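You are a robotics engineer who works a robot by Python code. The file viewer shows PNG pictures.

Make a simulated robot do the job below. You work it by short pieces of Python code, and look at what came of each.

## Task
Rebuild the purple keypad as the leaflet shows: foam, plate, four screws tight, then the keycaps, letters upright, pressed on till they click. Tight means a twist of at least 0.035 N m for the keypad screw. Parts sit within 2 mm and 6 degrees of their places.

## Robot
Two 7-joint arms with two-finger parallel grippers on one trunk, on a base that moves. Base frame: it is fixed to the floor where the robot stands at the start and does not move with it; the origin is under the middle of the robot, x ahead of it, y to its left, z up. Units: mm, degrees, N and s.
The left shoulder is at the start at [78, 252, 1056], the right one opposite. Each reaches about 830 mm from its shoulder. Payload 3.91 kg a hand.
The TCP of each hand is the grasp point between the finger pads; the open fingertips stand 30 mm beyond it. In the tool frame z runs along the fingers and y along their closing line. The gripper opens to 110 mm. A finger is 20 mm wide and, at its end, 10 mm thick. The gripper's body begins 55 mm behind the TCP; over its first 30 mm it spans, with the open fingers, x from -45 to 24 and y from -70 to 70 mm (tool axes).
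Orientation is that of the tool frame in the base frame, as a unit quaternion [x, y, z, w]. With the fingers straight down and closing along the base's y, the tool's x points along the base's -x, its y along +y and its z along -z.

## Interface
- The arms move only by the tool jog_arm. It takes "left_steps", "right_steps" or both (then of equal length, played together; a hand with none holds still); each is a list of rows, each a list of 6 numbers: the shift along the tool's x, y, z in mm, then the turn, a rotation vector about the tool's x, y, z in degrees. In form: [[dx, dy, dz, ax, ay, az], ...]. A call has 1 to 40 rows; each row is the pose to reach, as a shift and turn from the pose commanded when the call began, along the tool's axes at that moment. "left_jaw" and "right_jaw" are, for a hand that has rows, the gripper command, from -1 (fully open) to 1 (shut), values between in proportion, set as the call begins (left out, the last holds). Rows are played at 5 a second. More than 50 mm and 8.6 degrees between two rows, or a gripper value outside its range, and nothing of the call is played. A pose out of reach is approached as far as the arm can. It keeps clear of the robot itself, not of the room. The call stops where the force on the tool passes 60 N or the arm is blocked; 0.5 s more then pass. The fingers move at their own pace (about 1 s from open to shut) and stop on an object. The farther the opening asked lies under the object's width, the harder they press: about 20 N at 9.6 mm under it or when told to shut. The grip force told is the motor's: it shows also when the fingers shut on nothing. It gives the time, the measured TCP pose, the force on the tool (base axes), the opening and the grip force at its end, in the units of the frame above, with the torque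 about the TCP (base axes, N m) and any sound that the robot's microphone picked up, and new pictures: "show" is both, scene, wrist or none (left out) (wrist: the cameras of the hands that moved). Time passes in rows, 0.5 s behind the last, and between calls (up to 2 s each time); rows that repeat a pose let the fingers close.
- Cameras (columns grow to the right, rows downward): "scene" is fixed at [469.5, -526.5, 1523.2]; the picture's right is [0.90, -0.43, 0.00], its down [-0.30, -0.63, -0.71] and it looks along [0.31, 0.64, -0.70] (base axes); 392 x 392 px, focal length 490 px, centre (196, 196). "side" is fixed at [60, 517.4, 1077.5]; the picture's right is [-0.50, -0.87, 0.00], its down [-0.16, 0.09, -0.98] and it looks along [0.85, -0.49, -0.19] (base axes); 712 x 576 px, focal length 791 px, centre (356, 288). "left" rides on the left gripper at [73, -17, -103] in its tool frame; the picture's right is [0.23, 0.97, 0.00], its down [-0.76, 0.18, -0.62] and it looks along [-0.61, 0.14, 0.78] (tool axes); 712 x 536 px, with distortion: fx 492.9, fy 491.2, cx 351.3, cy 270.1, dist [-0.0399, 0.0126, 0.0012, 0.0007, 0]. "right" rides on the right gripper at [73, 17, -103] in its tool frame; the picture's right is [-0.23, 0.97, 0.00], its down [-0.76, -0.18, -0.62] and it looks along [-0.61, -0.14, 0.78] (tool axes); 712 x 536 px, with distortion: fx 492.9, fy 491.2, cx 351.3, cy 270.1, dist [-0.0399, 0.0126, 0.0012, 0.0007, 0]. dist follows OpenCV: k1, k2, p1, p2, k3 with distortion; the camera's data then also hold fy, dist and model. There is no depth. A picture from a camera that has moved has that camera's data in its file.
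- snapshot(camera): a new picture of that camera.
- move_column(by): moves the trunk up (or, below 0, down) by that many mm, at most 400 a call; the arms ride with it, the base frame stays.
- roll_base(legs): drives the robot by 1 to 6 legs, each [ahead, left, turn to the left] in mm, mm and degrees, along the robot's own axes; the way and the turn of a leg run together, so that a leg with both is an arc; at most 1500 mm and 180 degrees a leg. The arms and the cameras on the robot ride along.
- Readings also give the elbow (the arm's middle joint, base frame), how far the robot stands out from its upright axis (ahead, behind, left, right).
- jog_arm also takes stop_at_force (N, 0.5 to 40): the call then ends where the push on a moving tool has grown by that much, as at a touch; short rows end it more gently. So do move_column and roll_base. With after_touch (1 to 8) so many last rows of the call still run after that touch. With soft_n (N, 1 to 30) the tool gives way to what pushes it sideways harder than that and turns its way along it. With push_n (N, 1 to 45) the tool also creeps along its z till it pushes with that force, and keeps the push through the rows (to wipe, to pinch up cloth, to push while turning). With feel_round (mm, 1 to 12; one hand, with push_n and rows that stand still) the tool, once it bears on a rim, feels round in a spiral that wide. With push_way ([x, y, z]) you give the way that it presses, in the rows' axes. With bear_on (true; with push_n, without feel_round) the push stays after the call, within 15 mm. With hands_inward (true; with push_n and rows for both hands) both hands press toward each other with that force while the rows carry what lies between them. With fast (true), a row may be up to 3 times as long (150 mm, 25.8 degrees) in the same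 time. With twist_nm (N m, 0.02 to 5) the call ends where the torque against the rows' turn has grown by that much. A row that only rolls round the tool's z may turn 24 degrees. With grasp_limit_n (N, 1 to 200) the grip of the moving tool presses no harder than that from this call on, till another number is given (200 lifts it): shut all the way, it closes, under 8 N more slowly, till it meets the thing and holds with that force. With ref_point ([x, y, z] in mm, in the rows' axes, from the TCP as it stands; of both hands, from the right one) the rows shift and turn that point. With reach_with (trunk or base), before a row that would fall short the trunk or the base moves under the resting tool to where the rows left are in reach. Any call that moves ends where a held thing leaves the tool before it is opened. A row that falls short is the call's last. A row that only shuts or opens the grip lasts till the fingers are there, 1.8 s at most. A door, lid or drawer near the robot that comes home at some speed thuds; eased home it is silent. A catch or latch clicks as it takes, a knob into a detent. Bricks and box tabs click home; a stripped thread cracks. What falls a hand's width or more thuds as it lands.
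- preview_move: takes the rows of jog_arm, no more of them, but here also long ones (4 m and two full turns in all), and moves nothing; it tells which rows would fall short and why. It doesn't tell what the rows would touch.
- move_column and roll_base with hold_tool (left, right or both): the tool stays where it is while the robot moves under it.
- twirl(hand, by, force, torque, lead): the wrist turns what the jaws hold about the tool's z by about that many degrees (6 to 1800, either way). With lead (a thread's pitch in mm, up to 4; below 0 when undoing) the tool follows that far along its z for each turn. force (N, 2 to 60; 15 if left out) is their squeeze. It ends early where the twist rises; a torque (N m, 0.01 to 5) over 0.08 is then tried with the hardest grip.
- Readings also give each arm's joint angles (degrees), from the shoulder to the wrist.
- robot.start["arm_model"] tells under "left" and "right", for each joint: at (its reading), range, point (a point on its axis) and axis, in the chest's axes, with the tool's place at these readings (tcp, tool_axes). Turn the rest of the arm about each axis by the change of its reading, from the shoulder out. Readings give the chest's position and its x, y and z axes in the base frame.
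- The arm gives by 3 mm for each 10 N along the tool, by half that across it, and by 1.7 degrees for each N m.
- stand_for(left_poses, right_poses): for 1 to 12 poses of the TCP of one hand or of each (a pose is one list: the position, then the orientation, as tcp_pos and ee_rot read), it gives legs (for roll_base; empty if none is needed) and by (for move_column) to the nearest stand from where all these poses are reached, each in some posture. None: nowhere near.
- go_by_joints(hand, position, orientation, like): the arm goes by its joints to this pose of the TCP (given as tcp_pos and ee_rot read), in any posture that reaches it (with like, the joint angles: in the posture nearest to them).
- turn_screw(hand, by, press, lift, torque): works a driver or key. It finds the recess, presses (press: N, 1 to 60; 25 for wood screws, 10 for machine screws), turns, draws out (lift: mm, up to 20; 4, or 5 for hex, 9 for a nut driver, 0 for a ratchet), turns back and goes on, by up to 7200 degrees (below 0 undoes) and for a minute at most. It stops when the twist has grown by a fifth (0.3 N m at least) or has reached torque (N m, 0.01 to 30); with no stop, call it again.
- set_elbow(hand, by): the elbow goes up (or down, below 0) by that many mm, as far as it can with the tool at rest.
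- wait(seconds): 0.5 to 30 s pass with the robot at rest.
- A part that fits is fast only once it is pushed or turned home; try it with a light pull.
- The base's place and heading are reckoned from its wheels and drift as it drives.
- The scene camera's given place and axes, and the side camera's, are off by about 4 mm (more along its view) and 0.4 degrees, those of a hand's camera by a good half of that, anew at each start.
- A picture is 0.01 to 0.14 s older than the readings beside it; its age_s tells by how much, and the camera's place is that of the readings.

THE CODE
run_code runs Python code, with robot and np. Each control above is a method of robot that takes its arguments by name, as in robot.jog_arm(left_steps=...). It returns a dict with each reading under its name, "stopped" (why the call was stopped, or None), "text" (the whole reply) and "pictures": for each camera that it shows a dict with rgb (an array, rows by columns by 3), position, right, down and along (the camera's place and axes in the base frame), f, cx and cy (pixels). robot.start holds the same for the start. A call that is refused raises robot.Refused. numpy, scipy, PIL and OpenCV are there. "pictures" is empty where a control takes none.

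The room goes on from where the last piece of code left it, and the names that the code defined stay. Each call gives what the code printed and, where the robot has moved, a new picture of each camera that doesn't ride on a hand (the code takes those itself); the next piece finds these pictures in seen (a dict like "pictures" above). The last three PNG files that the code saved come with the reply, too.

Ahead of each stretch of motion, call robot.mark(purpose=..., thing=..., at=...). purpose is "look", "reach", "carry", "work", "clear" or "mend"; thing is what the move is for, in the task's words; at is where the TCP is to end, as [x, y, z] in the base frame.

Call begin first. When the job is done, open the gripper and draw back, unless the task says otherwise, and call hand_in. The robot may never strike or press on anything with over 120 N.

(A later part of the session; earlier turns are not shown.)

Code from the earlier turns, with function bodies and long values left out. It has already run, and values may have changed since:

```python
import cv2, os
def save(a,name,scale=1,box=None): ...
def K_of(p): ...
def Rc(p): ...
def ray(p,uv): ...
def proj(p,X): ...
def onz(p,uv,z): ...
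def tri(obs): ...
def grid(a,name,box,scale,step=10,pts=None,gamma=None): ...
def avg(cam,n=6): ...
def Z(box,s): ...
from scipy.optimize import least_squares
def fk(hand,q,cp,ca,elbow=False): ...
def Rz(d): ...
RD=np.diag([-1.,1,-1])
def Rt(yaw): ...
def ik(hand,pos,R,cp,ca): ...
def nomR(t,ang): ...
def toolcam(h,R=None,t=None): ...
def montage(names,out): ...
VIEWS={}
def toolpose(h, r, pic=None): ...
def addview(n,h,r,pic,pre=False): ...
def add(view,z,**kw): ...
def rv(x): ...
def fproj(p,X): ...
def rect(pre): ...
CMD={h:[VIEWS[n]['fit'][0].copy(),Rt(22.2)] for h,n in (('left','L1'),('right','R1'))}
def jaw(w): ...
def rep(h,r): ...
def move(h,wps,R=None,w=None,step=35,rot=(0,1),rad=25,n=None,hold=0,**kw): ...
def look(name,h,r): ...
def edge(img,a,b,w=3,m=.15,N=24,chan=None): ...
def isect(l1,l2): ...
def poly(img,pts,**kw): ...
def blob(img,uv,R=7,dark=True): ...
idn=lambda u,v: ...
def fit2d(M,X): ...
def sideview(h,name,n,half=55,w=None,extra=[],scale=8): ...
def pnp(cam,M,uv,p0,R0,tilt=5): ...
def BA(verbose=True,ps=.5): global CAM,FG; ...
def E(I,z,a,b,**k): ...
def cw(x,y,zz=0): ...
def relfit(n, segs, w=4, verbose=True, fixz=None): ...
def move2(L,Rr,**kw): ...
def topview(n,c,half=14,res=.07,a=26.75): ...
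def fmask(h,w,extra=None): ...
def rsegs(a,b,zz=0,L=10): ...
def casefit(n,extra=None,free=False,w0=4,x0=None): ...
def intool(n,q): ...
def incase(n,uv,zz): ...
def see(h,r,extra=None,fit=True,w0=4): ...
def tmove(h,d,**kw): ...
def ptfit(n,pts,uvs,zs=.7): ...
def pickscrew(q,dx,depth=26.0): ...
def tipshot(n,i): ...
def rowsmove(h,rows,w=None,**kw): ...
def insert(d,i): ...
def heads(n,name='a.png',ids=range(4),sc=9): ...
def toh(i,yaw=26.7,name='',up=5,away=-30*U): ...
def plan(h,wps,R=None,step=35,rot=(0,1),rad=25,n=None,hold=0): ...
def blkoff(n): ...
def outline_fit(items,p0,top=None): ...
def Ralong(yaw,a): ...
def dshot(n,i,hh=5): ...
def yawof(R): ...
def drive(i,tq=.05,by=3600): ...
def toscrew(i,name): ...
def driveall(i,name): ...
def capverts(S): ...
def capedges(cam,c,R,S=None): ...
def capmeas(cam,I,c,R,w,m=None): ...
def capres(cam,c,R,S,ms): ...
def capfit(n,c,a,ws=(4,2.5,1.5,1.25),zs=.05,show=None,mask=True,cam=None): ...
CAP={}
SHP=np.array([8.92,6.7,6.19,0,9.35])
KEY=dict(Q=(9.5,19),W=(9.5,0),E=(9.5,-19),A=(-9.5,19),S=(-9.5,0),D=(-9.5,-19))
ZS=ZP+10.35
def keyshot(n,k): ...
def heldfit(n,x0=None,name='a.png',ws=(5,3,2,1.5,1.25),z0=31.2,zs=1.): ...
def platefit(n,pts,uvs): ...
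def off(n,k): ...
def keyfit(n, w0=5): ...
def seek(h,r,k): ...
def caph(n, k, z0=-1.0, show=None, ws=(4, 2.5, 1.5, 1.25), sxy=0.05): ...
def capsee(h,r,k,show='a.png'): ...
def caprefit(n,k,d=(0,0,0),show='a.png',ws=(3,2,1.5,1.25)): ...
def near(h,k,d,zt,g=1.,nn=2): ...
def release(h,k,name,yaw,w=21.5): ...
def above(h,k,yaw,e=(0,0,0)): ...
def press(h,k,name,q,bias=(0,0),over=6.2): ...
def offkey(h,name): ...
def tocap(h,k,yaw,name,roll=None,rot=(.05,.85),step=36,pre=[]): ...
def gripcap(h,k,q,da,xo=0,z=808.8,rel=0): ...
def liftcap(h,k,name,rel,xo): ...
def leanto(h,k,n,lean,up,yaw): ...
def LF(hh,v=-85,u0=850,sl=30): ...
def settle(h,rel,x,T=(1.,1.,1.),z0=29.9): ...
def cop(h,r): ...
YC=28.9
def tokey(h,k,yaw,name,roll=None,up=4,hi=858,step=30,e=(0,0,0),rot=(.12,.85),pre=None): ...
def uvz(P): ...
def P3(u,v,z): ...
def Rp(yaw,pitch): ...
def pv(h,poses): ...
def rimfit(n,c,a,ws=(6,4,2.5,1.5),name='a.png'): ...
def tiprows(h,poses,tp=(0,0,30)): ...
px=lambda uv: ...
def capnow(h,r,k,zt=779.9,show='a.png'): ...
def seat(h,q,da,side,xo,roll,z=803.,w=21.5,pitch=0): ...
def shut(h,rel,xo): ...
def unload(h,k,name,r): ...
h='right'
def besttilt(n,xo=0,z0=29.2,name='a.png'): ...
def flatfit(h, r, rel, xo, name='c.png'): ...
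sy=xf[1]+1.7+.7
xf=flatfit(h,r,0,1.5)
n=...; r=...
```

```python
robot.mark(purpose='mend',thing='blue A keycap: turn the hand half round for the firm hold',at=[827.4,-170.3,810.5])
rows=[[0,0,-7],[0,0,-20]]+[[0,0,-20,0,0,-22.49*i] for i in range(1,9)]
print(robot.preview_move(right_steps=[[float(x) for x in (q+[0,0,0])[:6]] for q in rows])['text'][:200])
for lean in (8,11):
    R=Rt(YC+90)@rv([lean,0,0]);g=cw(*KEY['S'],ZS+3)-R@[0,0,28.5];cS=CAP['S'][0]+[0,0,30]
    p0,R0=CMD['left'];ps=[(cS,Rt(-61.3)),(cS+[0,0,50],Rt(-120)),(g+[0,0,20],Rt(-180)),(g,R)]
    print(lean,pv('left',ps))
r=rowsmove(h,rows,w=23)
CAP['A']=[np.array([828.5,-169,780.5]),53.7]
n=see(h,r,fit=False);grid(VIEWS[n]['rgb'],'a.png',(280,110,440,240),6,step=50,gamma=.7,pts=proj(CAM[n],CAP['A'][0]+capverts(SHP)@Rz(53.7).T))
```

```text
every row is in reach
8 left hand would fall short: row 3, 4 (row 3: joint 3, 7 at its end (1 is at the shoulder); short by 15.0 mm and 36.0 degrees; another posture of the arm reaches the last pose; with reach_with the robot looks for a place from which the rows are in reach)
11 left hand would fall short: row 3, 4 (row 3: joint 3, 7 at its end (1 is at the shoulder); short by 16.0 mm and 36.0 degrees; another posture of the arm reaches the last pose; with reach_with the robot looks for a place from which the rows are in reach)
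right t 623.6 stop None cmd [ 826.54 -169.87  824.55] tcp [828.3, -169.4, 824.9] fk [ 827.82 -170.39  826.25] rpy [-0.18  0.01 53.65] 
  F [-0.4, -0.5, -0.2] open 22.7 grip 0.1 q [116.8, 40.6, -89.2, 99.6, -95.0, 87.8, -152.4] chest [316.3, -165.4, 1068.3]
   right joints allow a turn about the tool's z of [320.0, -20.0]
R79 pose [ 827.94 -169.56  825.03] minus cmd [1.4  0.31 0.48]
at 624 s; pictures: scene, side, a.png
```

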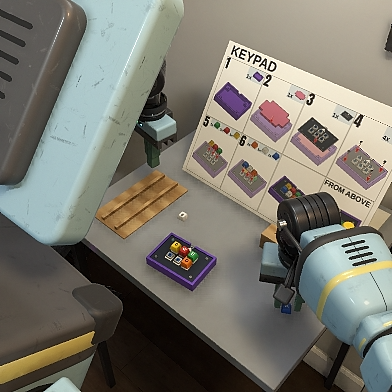

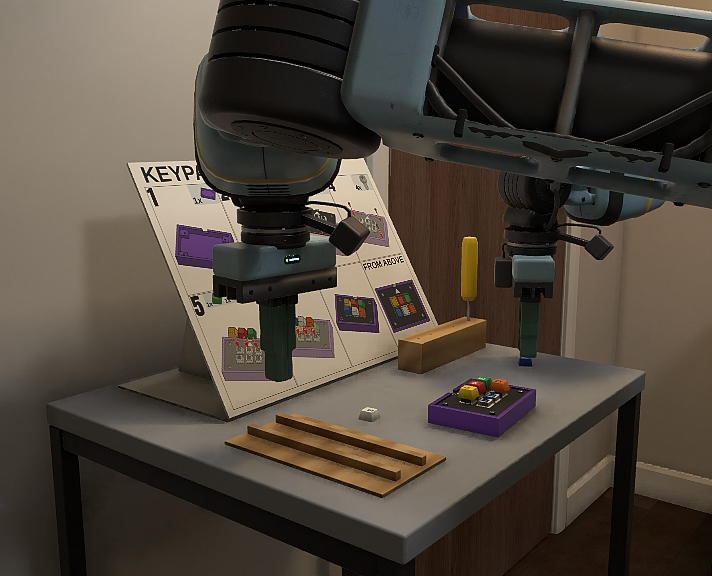

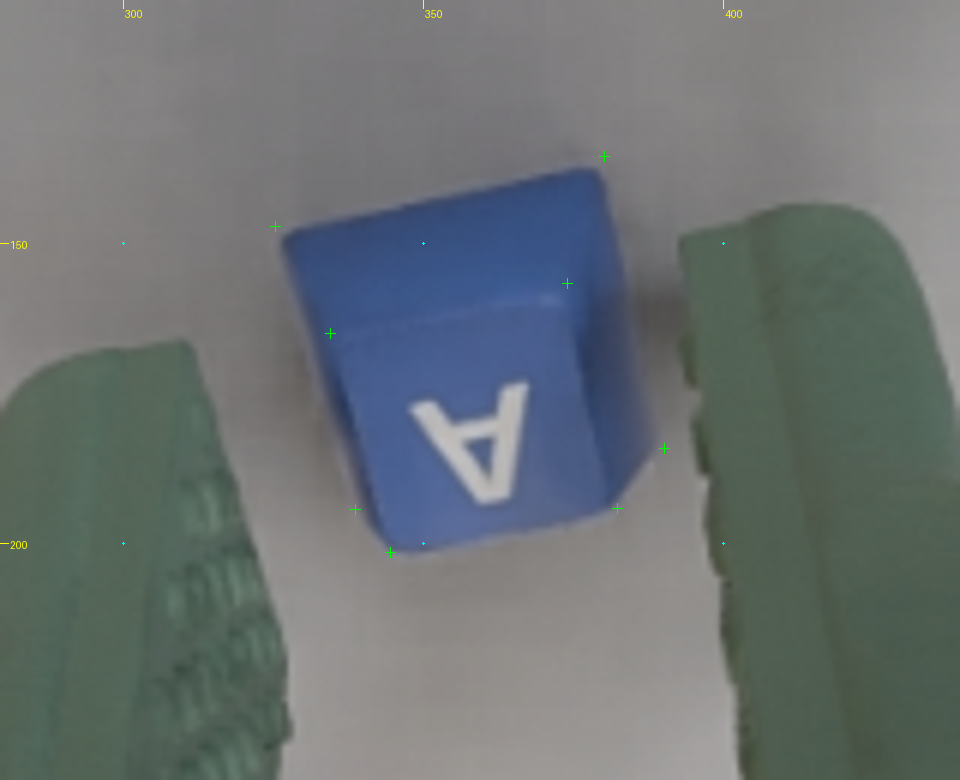

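```python
n,q,da=capnow(h,r,'A',zt=780.4)
robot.mark(purpose='reach',thing='blue A keycap',at=[827.4,-170.3,810.5])
r,cp=seat(h,q,0,+1,-1.5,0,z=804.3,w=None)
xf=flatfit(h,r,0,-1.5)
if xf[1]>.4: r,n,c,x=shut(h,0,-1.5)
```

```text
R80 pose [ 827.94 -169.56  825.03] minus cmd [1.4  0.31 0.48]
R80 cap [ 828.96 -168.94  780.39] 53.1 n 12 rms 0.46
R80 cap [ 828.96 -168.94  780.39] 53.1 n 12 rms 0.46
R80 cap [ 827.67 -168.02  780.4 ] 55.0 n 10 rms 0.37
R80 cap [ 828.96 -168.93  780.39] 53.1 n 12 rms 0.46
R80 cap [ 828.96 -168.94  780.39] 53.1 n 12 rms 0.46
R80 cap [ 828.96 -168.93  780.39] 53.1 n 12 rms 0.46
cap in tool [-1.11 -0.31 44.64] dyaw -0.5791238141410631
right t 625.2 stop None cmd [ 827.74 -171.24  804.31] tcp [828.9, -171.2, 810.9] fk [ 827.68 -169.93  810.8 ] rpy [-0.03 -0.13 53.45] 
  F [0.8, -0.8, 10.2] open 22.7 grip 0.1 q [115.2, 40.5, -89.7, 98.9, -96.3, 86.3, -152.7] chest [314.7, -164.6, 1068.5]
   left_mean force [0.13, -0.01, -0.01]
   right_mean force [0.47, -0.15, 9.56]
   right joints allow a turn about the tool's z of [330.0, -20.0]
  centre of pressure (tool) [ 9.84 14.07]
R81 pose [ 828.36 -170.38  810.19] minus cmd [0.62 0.86 5.89]
  cap in tool [-1.2   1.   -0.01]
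right t 626.0 stop None cmd [ 827.74 -171.24  804.31] tcp [828.6, -170.8, 811.0] fk [ 827.56 -169.62  811.69] rpy [-0.24 -0.31 53.51] 
  F [0.3, -0.3, 9.8] open 17.4 grip 9.5 q [115.3, 40.5, -89.7, 99.1, -96.5, 86.3, -152.5] chest [314.6, -164.7, 1068.5]
   left_mean force [-0.07, 0.06, 0.19]
   right_mean force [0.32, -0.26, 9.96]
   right joints allow a turn about the tool's z of [330.0, -20.0]
  centre of pressure (tool) [ 7.12 10.92]
R82 pose [ 827.7  -170.18  810.78] minus cmd [-0.04  1.06  6.48]
R82 held [-0.19 -0.3  28.62] tilt [-15.86   1.52  -4.31] n 7 rms 0.4
R82 held [-0.3  -0.05 28.85] tilt [-0.84  1.94  0.01] n 8 rms 0.29
R82 held [-0.19 -0.02 28.8 ] tilt [3.74 2.47 3.76] n 8 rms 0.28
R82 held [-0.3  -0.05 28.85] tilt [-0.84  1.94  0.01] n 8 rms 0.29
at 626 s; pictures: scene, side, c.png, a.png, b.png
```

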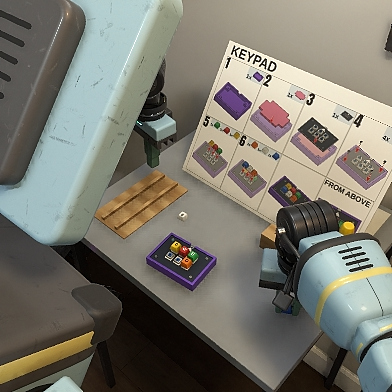

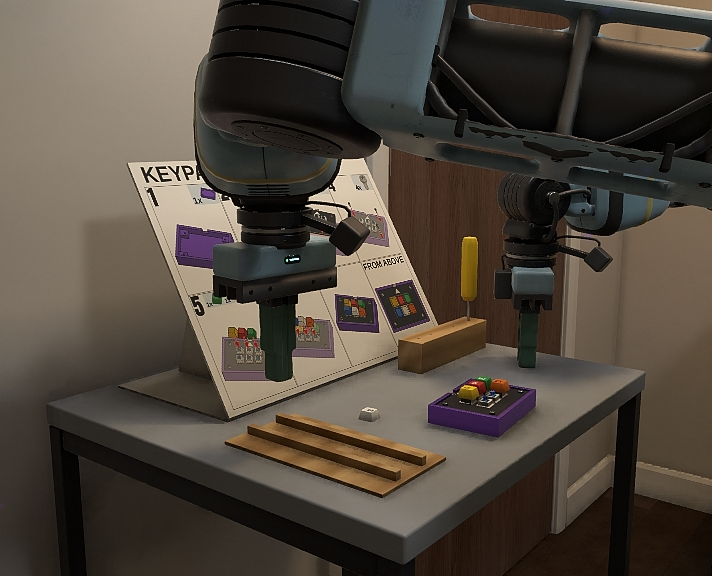

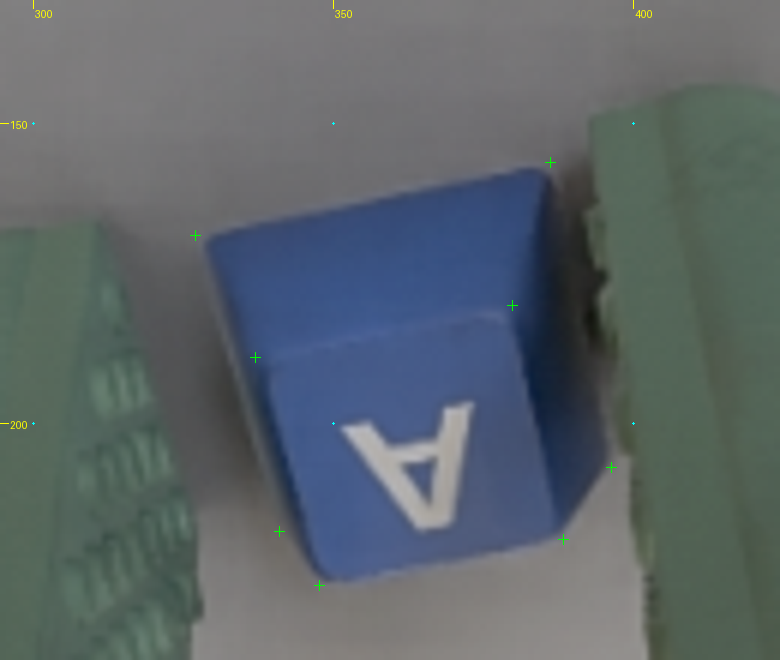

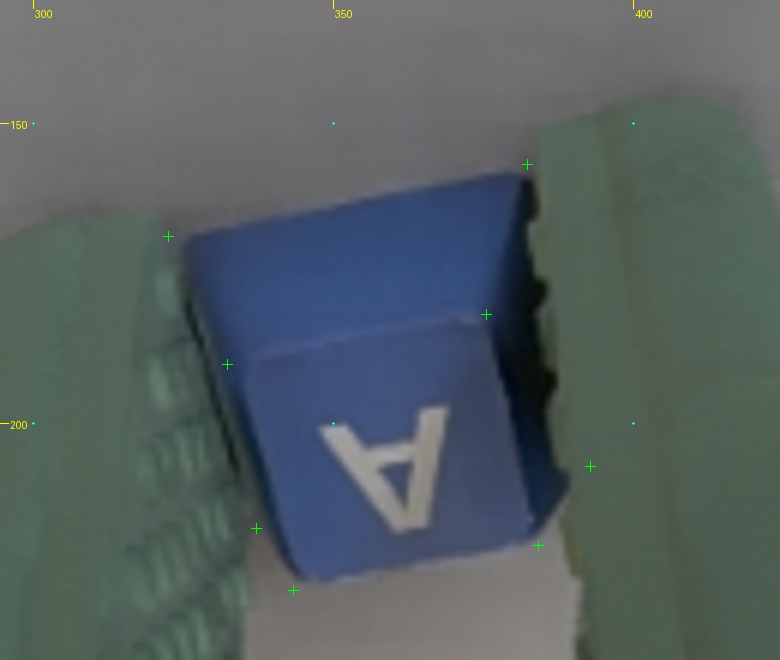

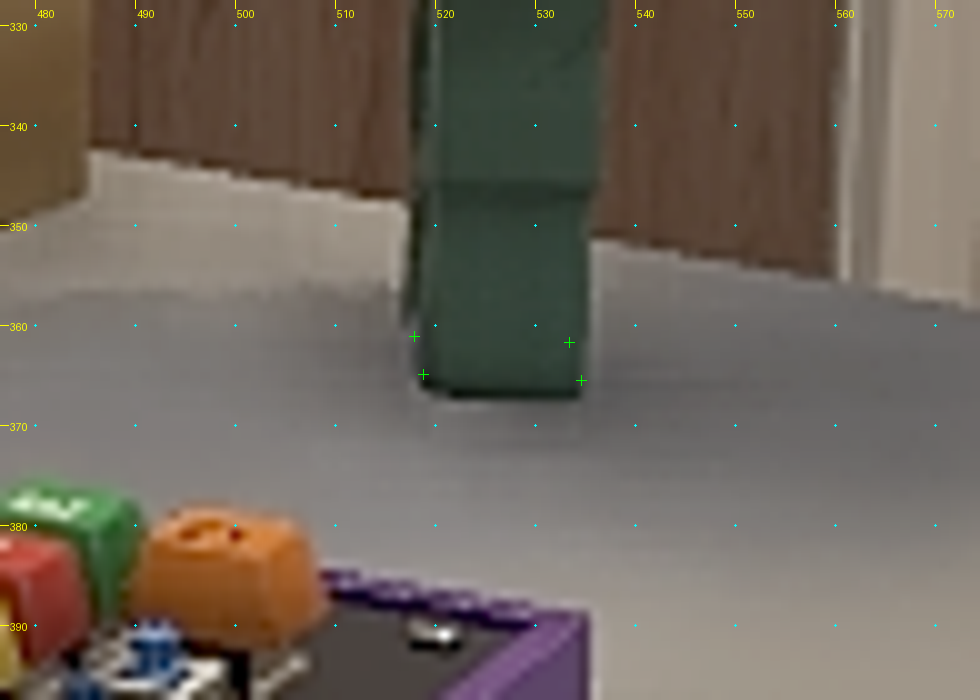

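```python
r=rowsmove(h,[[0,0,-6],[0,0,-8],[0,0,-8],[0,0,-8]],grasp_limit_n=7)
n=see(h,r,fit=False);VIEWS[n]['rel']=0;c,x=besttilt(n,-1,z0=30,name='c.png')
if abs(x[3])<2.5 and r['right_opening']>17: r,n,c,x=settle(h,0,x,(1.,1.,1.))
sideview(h,'b.png',n,half=35,scale=10);
```

```text
right t 627.3 stop None cmd [ 827.72 -171.23  812.31] tcp [828.7, -172.9, 814.4] fk [ 827.3  -171.27  815.24] rpy [-0.34  0.23 53.49] 
  F [-1.2, -0.6, 3.6] open 15.1 grip 6.0 q [115.7, 40.5, -89.6, 99.2, -96.1, 87.2, -152.4] chest [315.0, -164.7, 1068.4]
   left_mean force [0.11, 0.01, -0.09]
   right_mean force [-0.62, 0.58, 2.7]
   right joints allow a turn about the tool's z of [320.0, -20.0]
R83 pose [ 827.28 -171.6   814.22] minus cmd [-0.44 -0.37  1.91]
R83 held [ 0.43 -0.3  30.11] tilt [-15.57   0.99  -2.55] n 6 rms 0.52
R83 held [ 0.13  0.   30.49] tilt [-0.93  1.07  0.02] n 6 rms 0.61
R83 held [ 0.13  0.   30.49] tilt [-0.93  1.08  0.01] n 6 rms 0.61
R83 held [ 0.13  0.   30.49] tilt [-0.9   1.07  0.02] n 6 rms 0.61
at 627 s; pictures: scene, side, c.png, b.png
```

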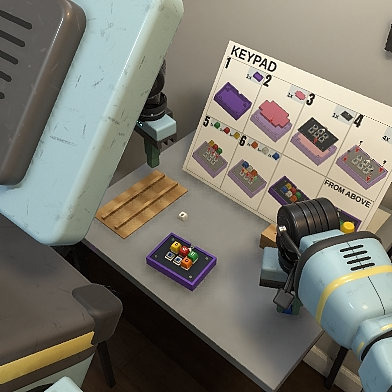

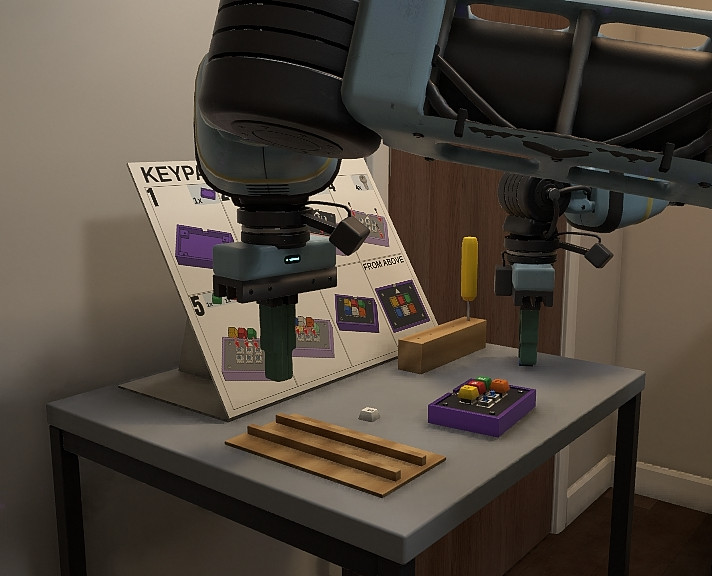

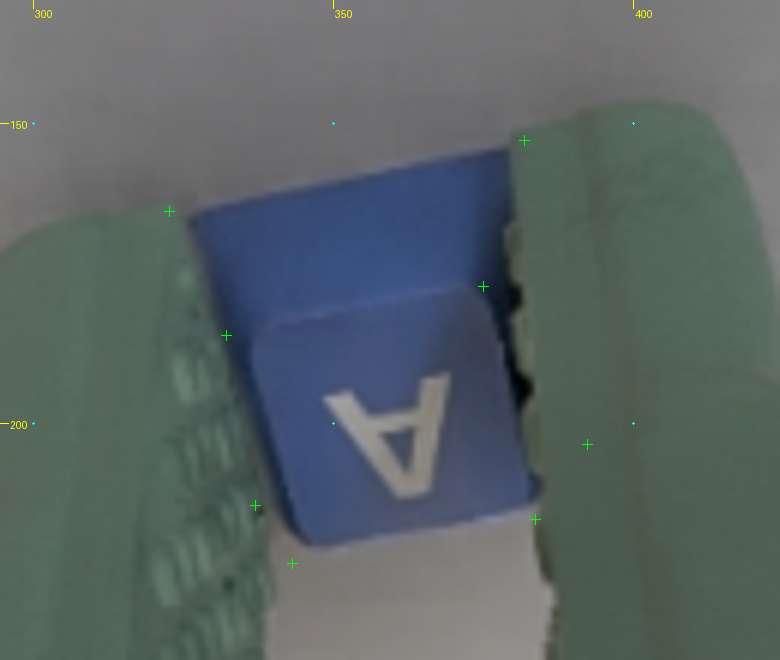

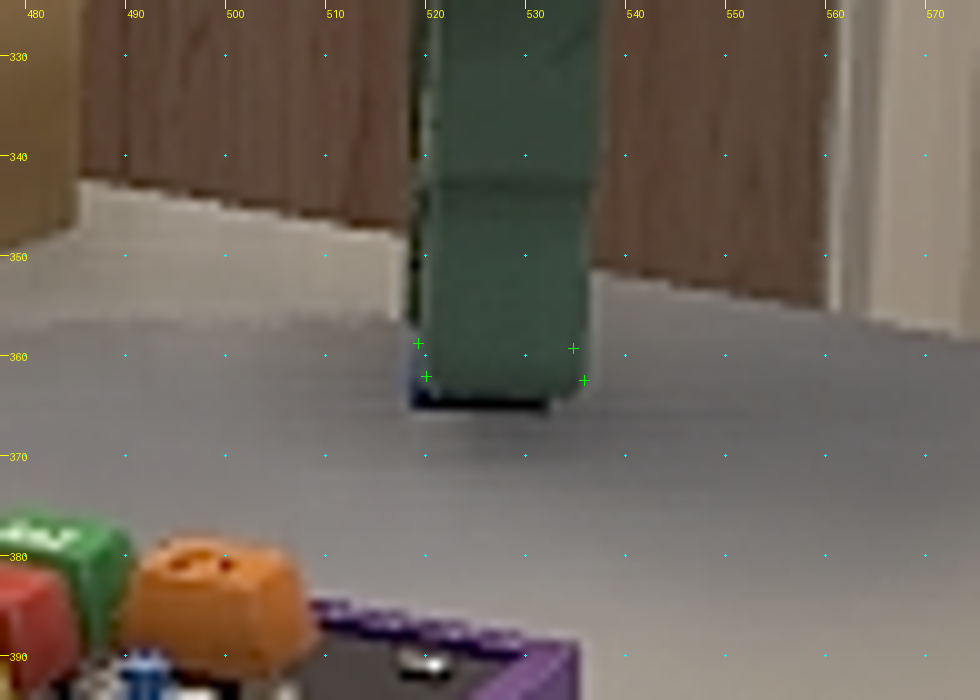

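```python
robot.mark(purpose='mend',thing='blue A keycap: grip anew at its lower edge',at=[827.4,-170.3,810.5])
r=rowsmove(h,[[.5,-1.0,s,-.12,.1,0] for s in (0,2,5,8,9.3,9.3,9.3)],w=21.2,grasp_limit_n=10);cop(h,r)
xf=flatfit(h,r,0,-1.5)
r,n,c,x=shut(h,0,-1.5)
```

```text
right t 628.8 stop None cmd [ 828.25 -172.24  803.01] tcp [827.6, -171.6, 809.1] fk [ 827.64 -171.07  811.3 ] rpy [-0.04 -0.03 53.54] 
  F [-1.5, -0.1, 14.7] open 21.9 grip 0.0 q [116.1, 40.6, -90.8, 98.9, -95.7, 85.8, -152.8] chest [314.2, -164.6, 1068.2]
   left_mean force [0.0, -0.09, -0.04]
   right_mean force [-1.64, -0.15, 14.19]
   right joints allow a turn about the tool's z of [330.0, -20.0]
  centre of pressure (tool) [ 5.36 10.13]
R84 pose [ 827.33 -171.22  809.78] minus cmd [-0.93  1.02  6.77]
  cap in tool [-2.17 -0.48 -0.78]
right t 629.6 stop None cmd [ 828.25 -172.24  803.01] tcp [828.4, -171.2, 810.4] fk [ 828.7  -170.9   810.82] rpy [ 0.02  0.05 53.58] 
  F [-3.3, -3.0, 12.8] open 17.6 grip 9.2 q [116.1, 40.6, -90.8, 98.7, -95.6, 85.8, -153.0] chest [314.5, -164.1, 1067.8]
   left_mean force [-0.13, 0.04, -0.09]
   right_mean force [-1.99, -1.13, 14.28]
   right joints allow a turn about the tool's z of [330.0, -20.0]
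  centre of pressure (tool) [-0.31 -5.84]
R85 pose [ 828.24 -171.3   810.48] minus cmd [-0.01  0.95  7.48]
R85 held [-1.48 -0.27 28.61] tilt [-15.25  -0.32  -3.75] n 7 rms 0.37
R85 held [-1.51  0.1  28.79] tilt [-1.37  0.84  0.69] n 8 rms 0.34
R85 held [-1.51  0.1  28.79] tilt [-1.37  0.85  0.69] n 8 rms 0.34
R85 held [-1.51  0.1  28.79] tilt [-1.37  0.85  0.69] n 8 rms 0.34
at 630 s; pictures: scene, side, c.png, a.png, b.png
```

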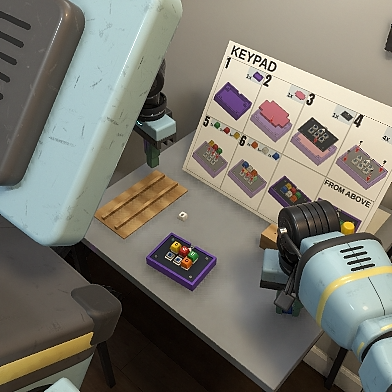

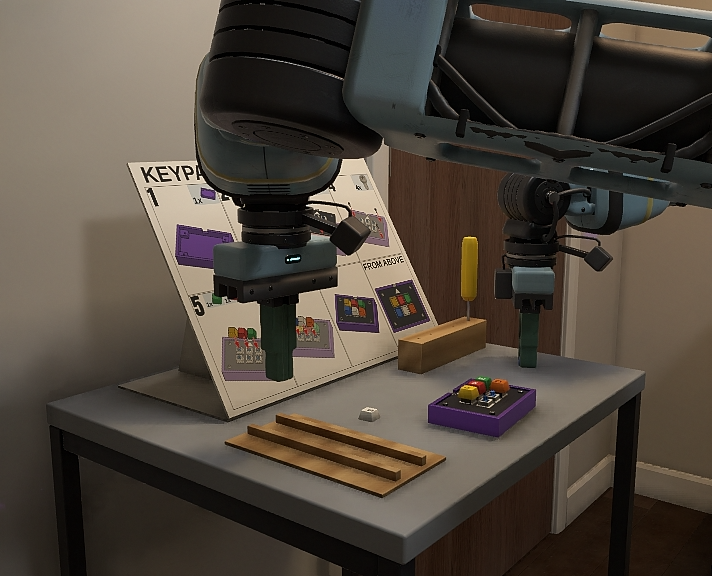

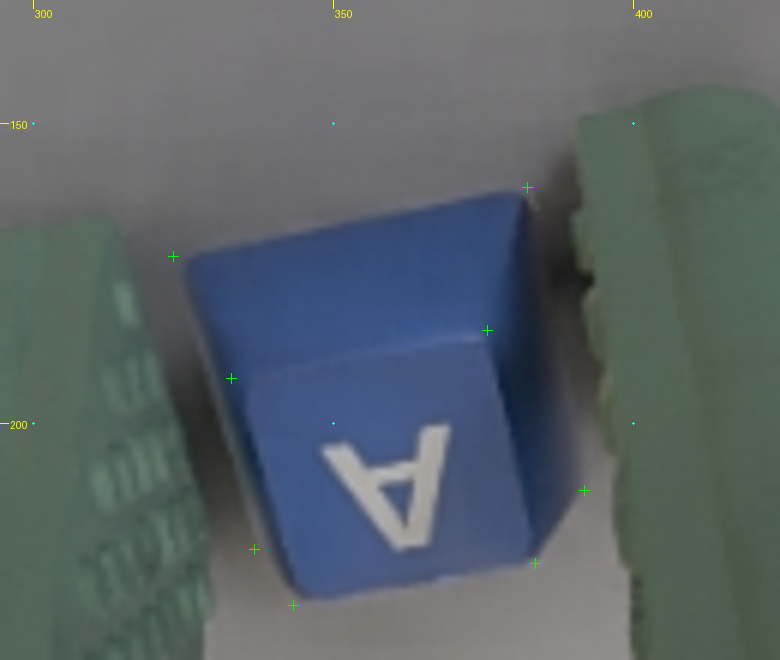

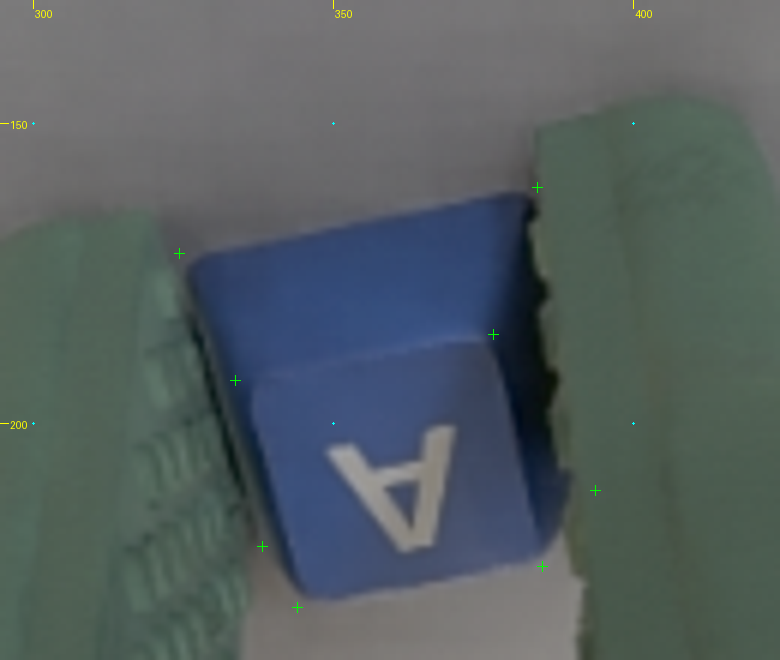

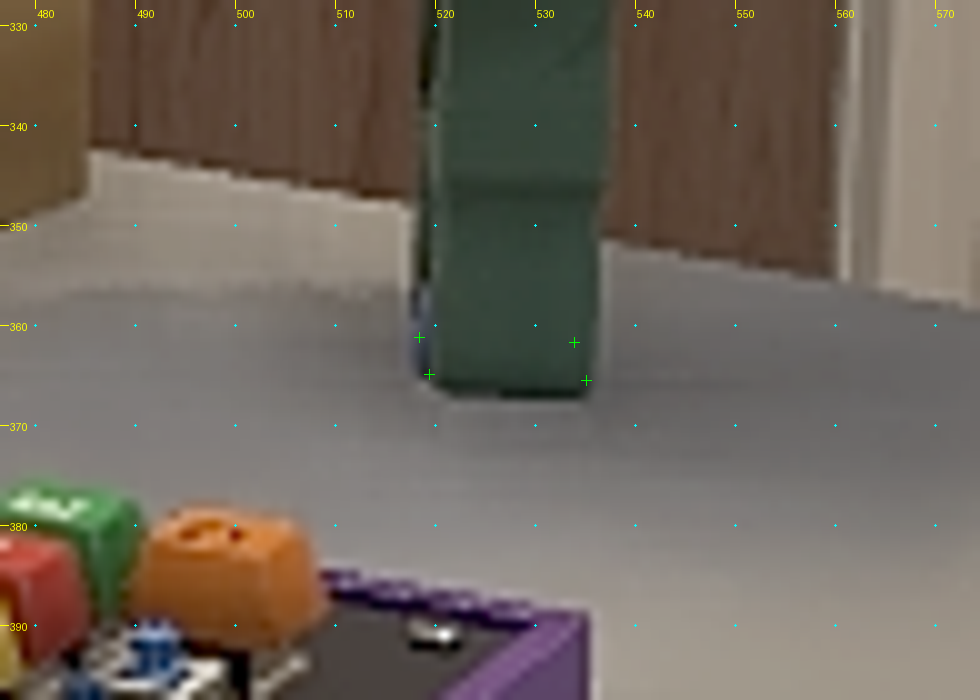

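```python
def retry(h,rel,xo,side=1,up=6.5):
    r=rowsmove(h,[[0,-side*.4,-up],[0,-side*1.2,-up],[0,-side*1.2,-up]],w=21.2,grasp_limit_n=10)
    xf=flatfit(h,r,rel,xo);gap=(r[h+'_opening']-18)/2;sy=xf[1]-side*(gap-.3);sx=np.clip(xf[0]-xo,-1,1)*.7
    r=rowsmove(h,[[sx,sy,0],[sx,sy,2],[sx,sy,up-.7],[sx,sy,up-.7],[sx,sy,up-.7]]);cop(h,r)
    xf=flatfit(h,r,rel,xo)
    return shut(h,rel,xo) if xf[1]*side>.5 else (r,None,None,None)
r,n,c,x=retry(h,0,-1.5)
```

```text
right t 630.6 stop None cmd [ 829.21 -172.94  809.51] tcp [828.5, -172.9, 810.0] fk [ 828.64 -172.68  809.74] rpy [-0.23 -0.18 53.67] 
  F [-0.8, 1.8, 2.8] open 22.0 grip 1.5 q [116.1, 40.8, -90.8, 99.2, -95.9, 85.8, -152.8] chest [315.6, -165.1, 1067.0]
   right joints allow a turn about the tool's z of [330.0, -20.0]
R86 pose [ 828.77 -172.44  809.58] minus cmd [-0.44  0.51  0.07]
  cap in tool [-2.23  0.94 -0.47]
right t 631.7 stop None cmd [ 830.13 -173.    803.71] tcp [828.9, -173.0, 809.9] fk [ 829.66 -172.36  810.38] rpy [ 0.04 -0.05 53.76] 
  F [-4.0, -0.2, 14.0] open 22.3 grip 2.3 q [116.0, 40.7, -90.7, 98.7, -95.7, 85.8, -153.3] chest [315.0, -164.9, 1067.6]
   left_mean force [0.04, 0.17, 0.27]
   right_mean force [-4.05, -0.42, 12.66]
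   right joints allow a turn about the tool's z of [330.0, -20.0]
  centre of pressure (tool) [8.56 9.24]
R87 pose [ 829.41 -172.31  809.74] minus cmd [-0.72  0.69  6.03]
  cap in tool [-2.28  1.24 -0.01]
right t 632.5 stop None cmd [ 830.13 -173.    803.71] tcp [830.1, -172.4, 810.2] fk [ 830.56 -172.16  810.75] rpy [-0.   -0.29 53.71] 
  F [-1.5, 1.6, 12.1] open 17.4 grip 9.4 q [116.0, 40.8, -90.6, 98.7, -95.7, 85.7, -153.4] chest [315.3, -164.7, 1067.5]
   left_mean force [0.02, -0.18, 0.12]
   right_mean force [-2.35, 0.42, 12.31]
   right joints allow a turn about the tool's z of [330.0, -20.0]
  centre of pressure (tool) [ 6.5  -3.86]
R88 pose [ 829.99 -172.02  810.34] minus cmd [-0.14  0.97  6.63]
R88 held [-1.34 -3.29 28.43] tilt [ 4.22 -1.38  4.22] n 7 rms 0.11
R88 held [-1.88  1.07 28.57] tilt [ -7.11   0.35 -10.36] n 8 rms 0.18
R88 held [-1.8   0.12 28.26] tilt [ 6.44 -1.2   3.35] n 8 rms 0.36
R88 held [-2.31  0.14 28.56] tilt [ 6.09 -2.82  3.24] n 8 rms 0.19
at 633 s; pictures: scene, side, c.png, a.png, b.png
```

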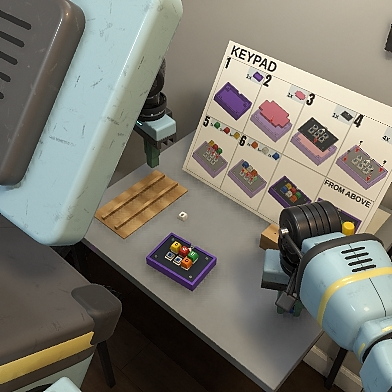

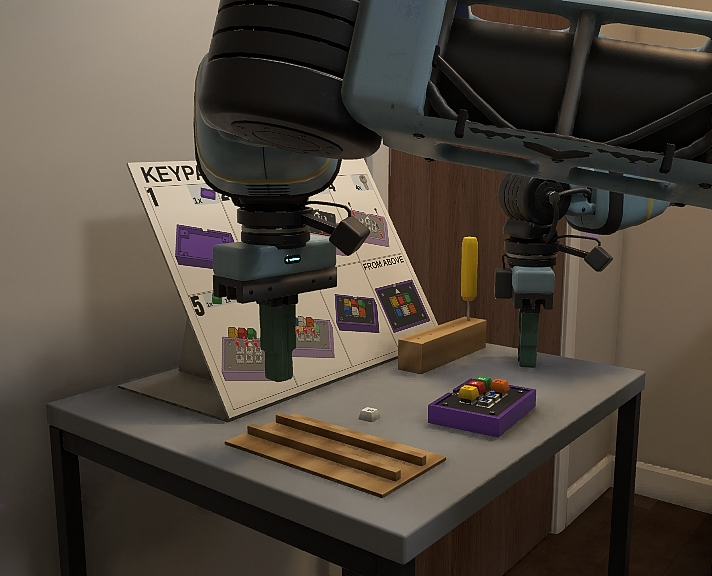

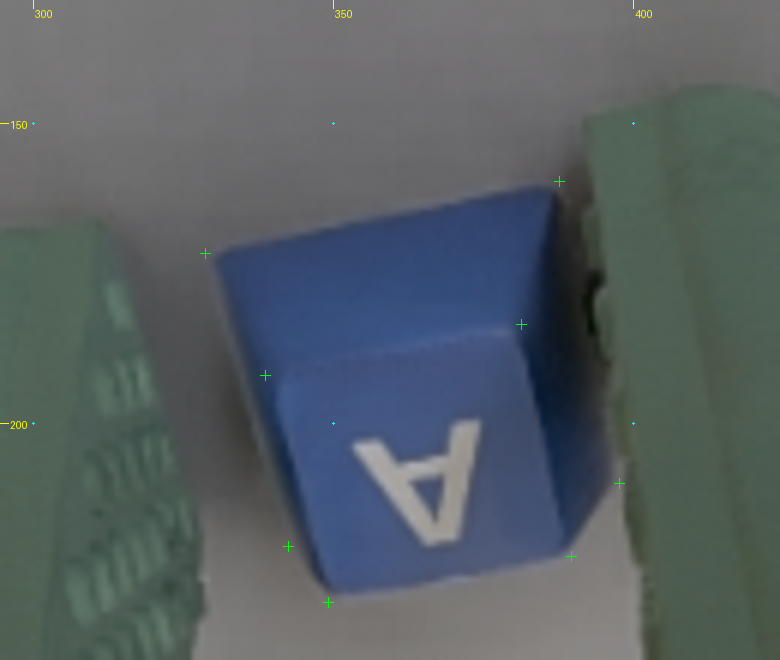

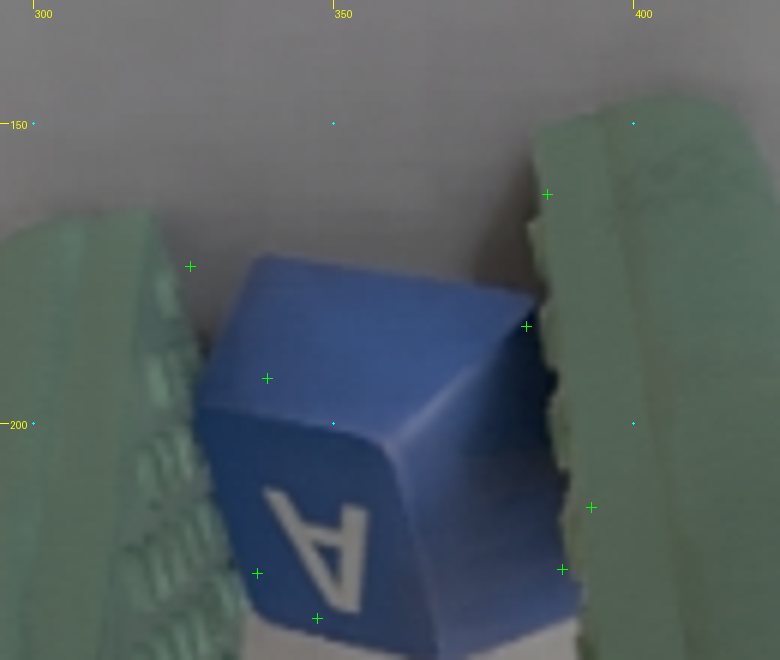

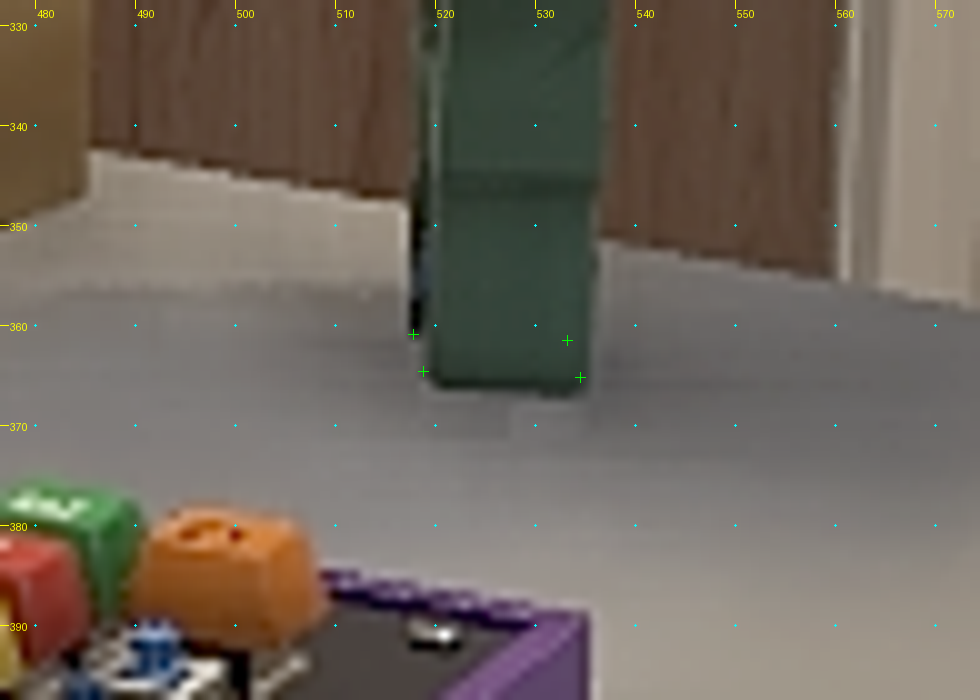

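```python
s=robot.snapshot(camera='right')
from PIL import Image
Image.fromarray(s['pictures']['right']['rgb']).save('now_r.png')
print(s['text'][:1500])
```

```text
taken
at 633 s; pictures: now_r.png
```

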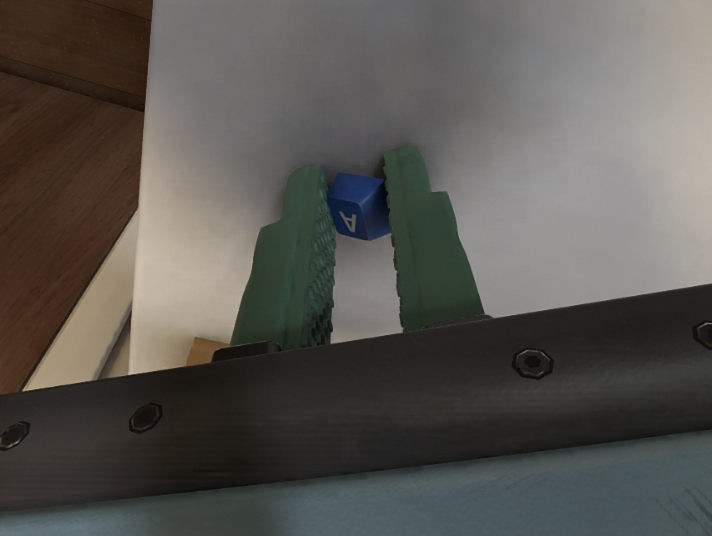

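```python
grid(s['pictures']['right']['rgb'],'a.png',(295,130,425,260),6,step=50,gamma=.7)
sc=robot.snapshot(camera='scene')['pictures']['scene']['rgb'];Image.fromarray(sc).resize((1176,1176),Image.BICUBIC).save('b.png')
sd=robot.snapshot(camera='side')['pictures']['side']['rgb'];Image.fromarray(sd).resize((1424,1152),Image.BICUBIC).save('c.png')
print(SHP, CAP, CMD)
```

```text
[8.92 6.7  6.19 0.   9.35] {'Q': [array([824.63,  76.64, 780.7 ]), np.float64(-23.77462045754355)], 'W': [array([740.15, -86.72, 780.7 ]), np.float64(81.21111525646177)], 'E': [array([807.34, 123.76, 780.7 ]), np.float64(101.68090088268144)], 'A': [array([ 828.96, -168.93,  780.39]), np.float64(53.06871014780922)], 'S': [array([753.85, 110.04, 780.7 ]), np.float64(208.71506576314346)], 'D': [array([799.06, 140.04, 779.89]), np.float64(44.23962760156341)]} {'left': [array([736.27, 219.82, 874.9 ]), array([[-0.97, -0.24,  0.  ],
       [-0.24,  0.97, -0.  ],
       [-0.  , -0.  , -1.  ]])], 'right': [array([ 830.13, -173.  ,  803.71]), array([[-0.6, -0.8,  0. ],
       [-0.8,  0.6, -0. ],
       [ 0. , -0. , -1. ]])]}
at 633 s; pictures: a.png, b.png, c.png
```

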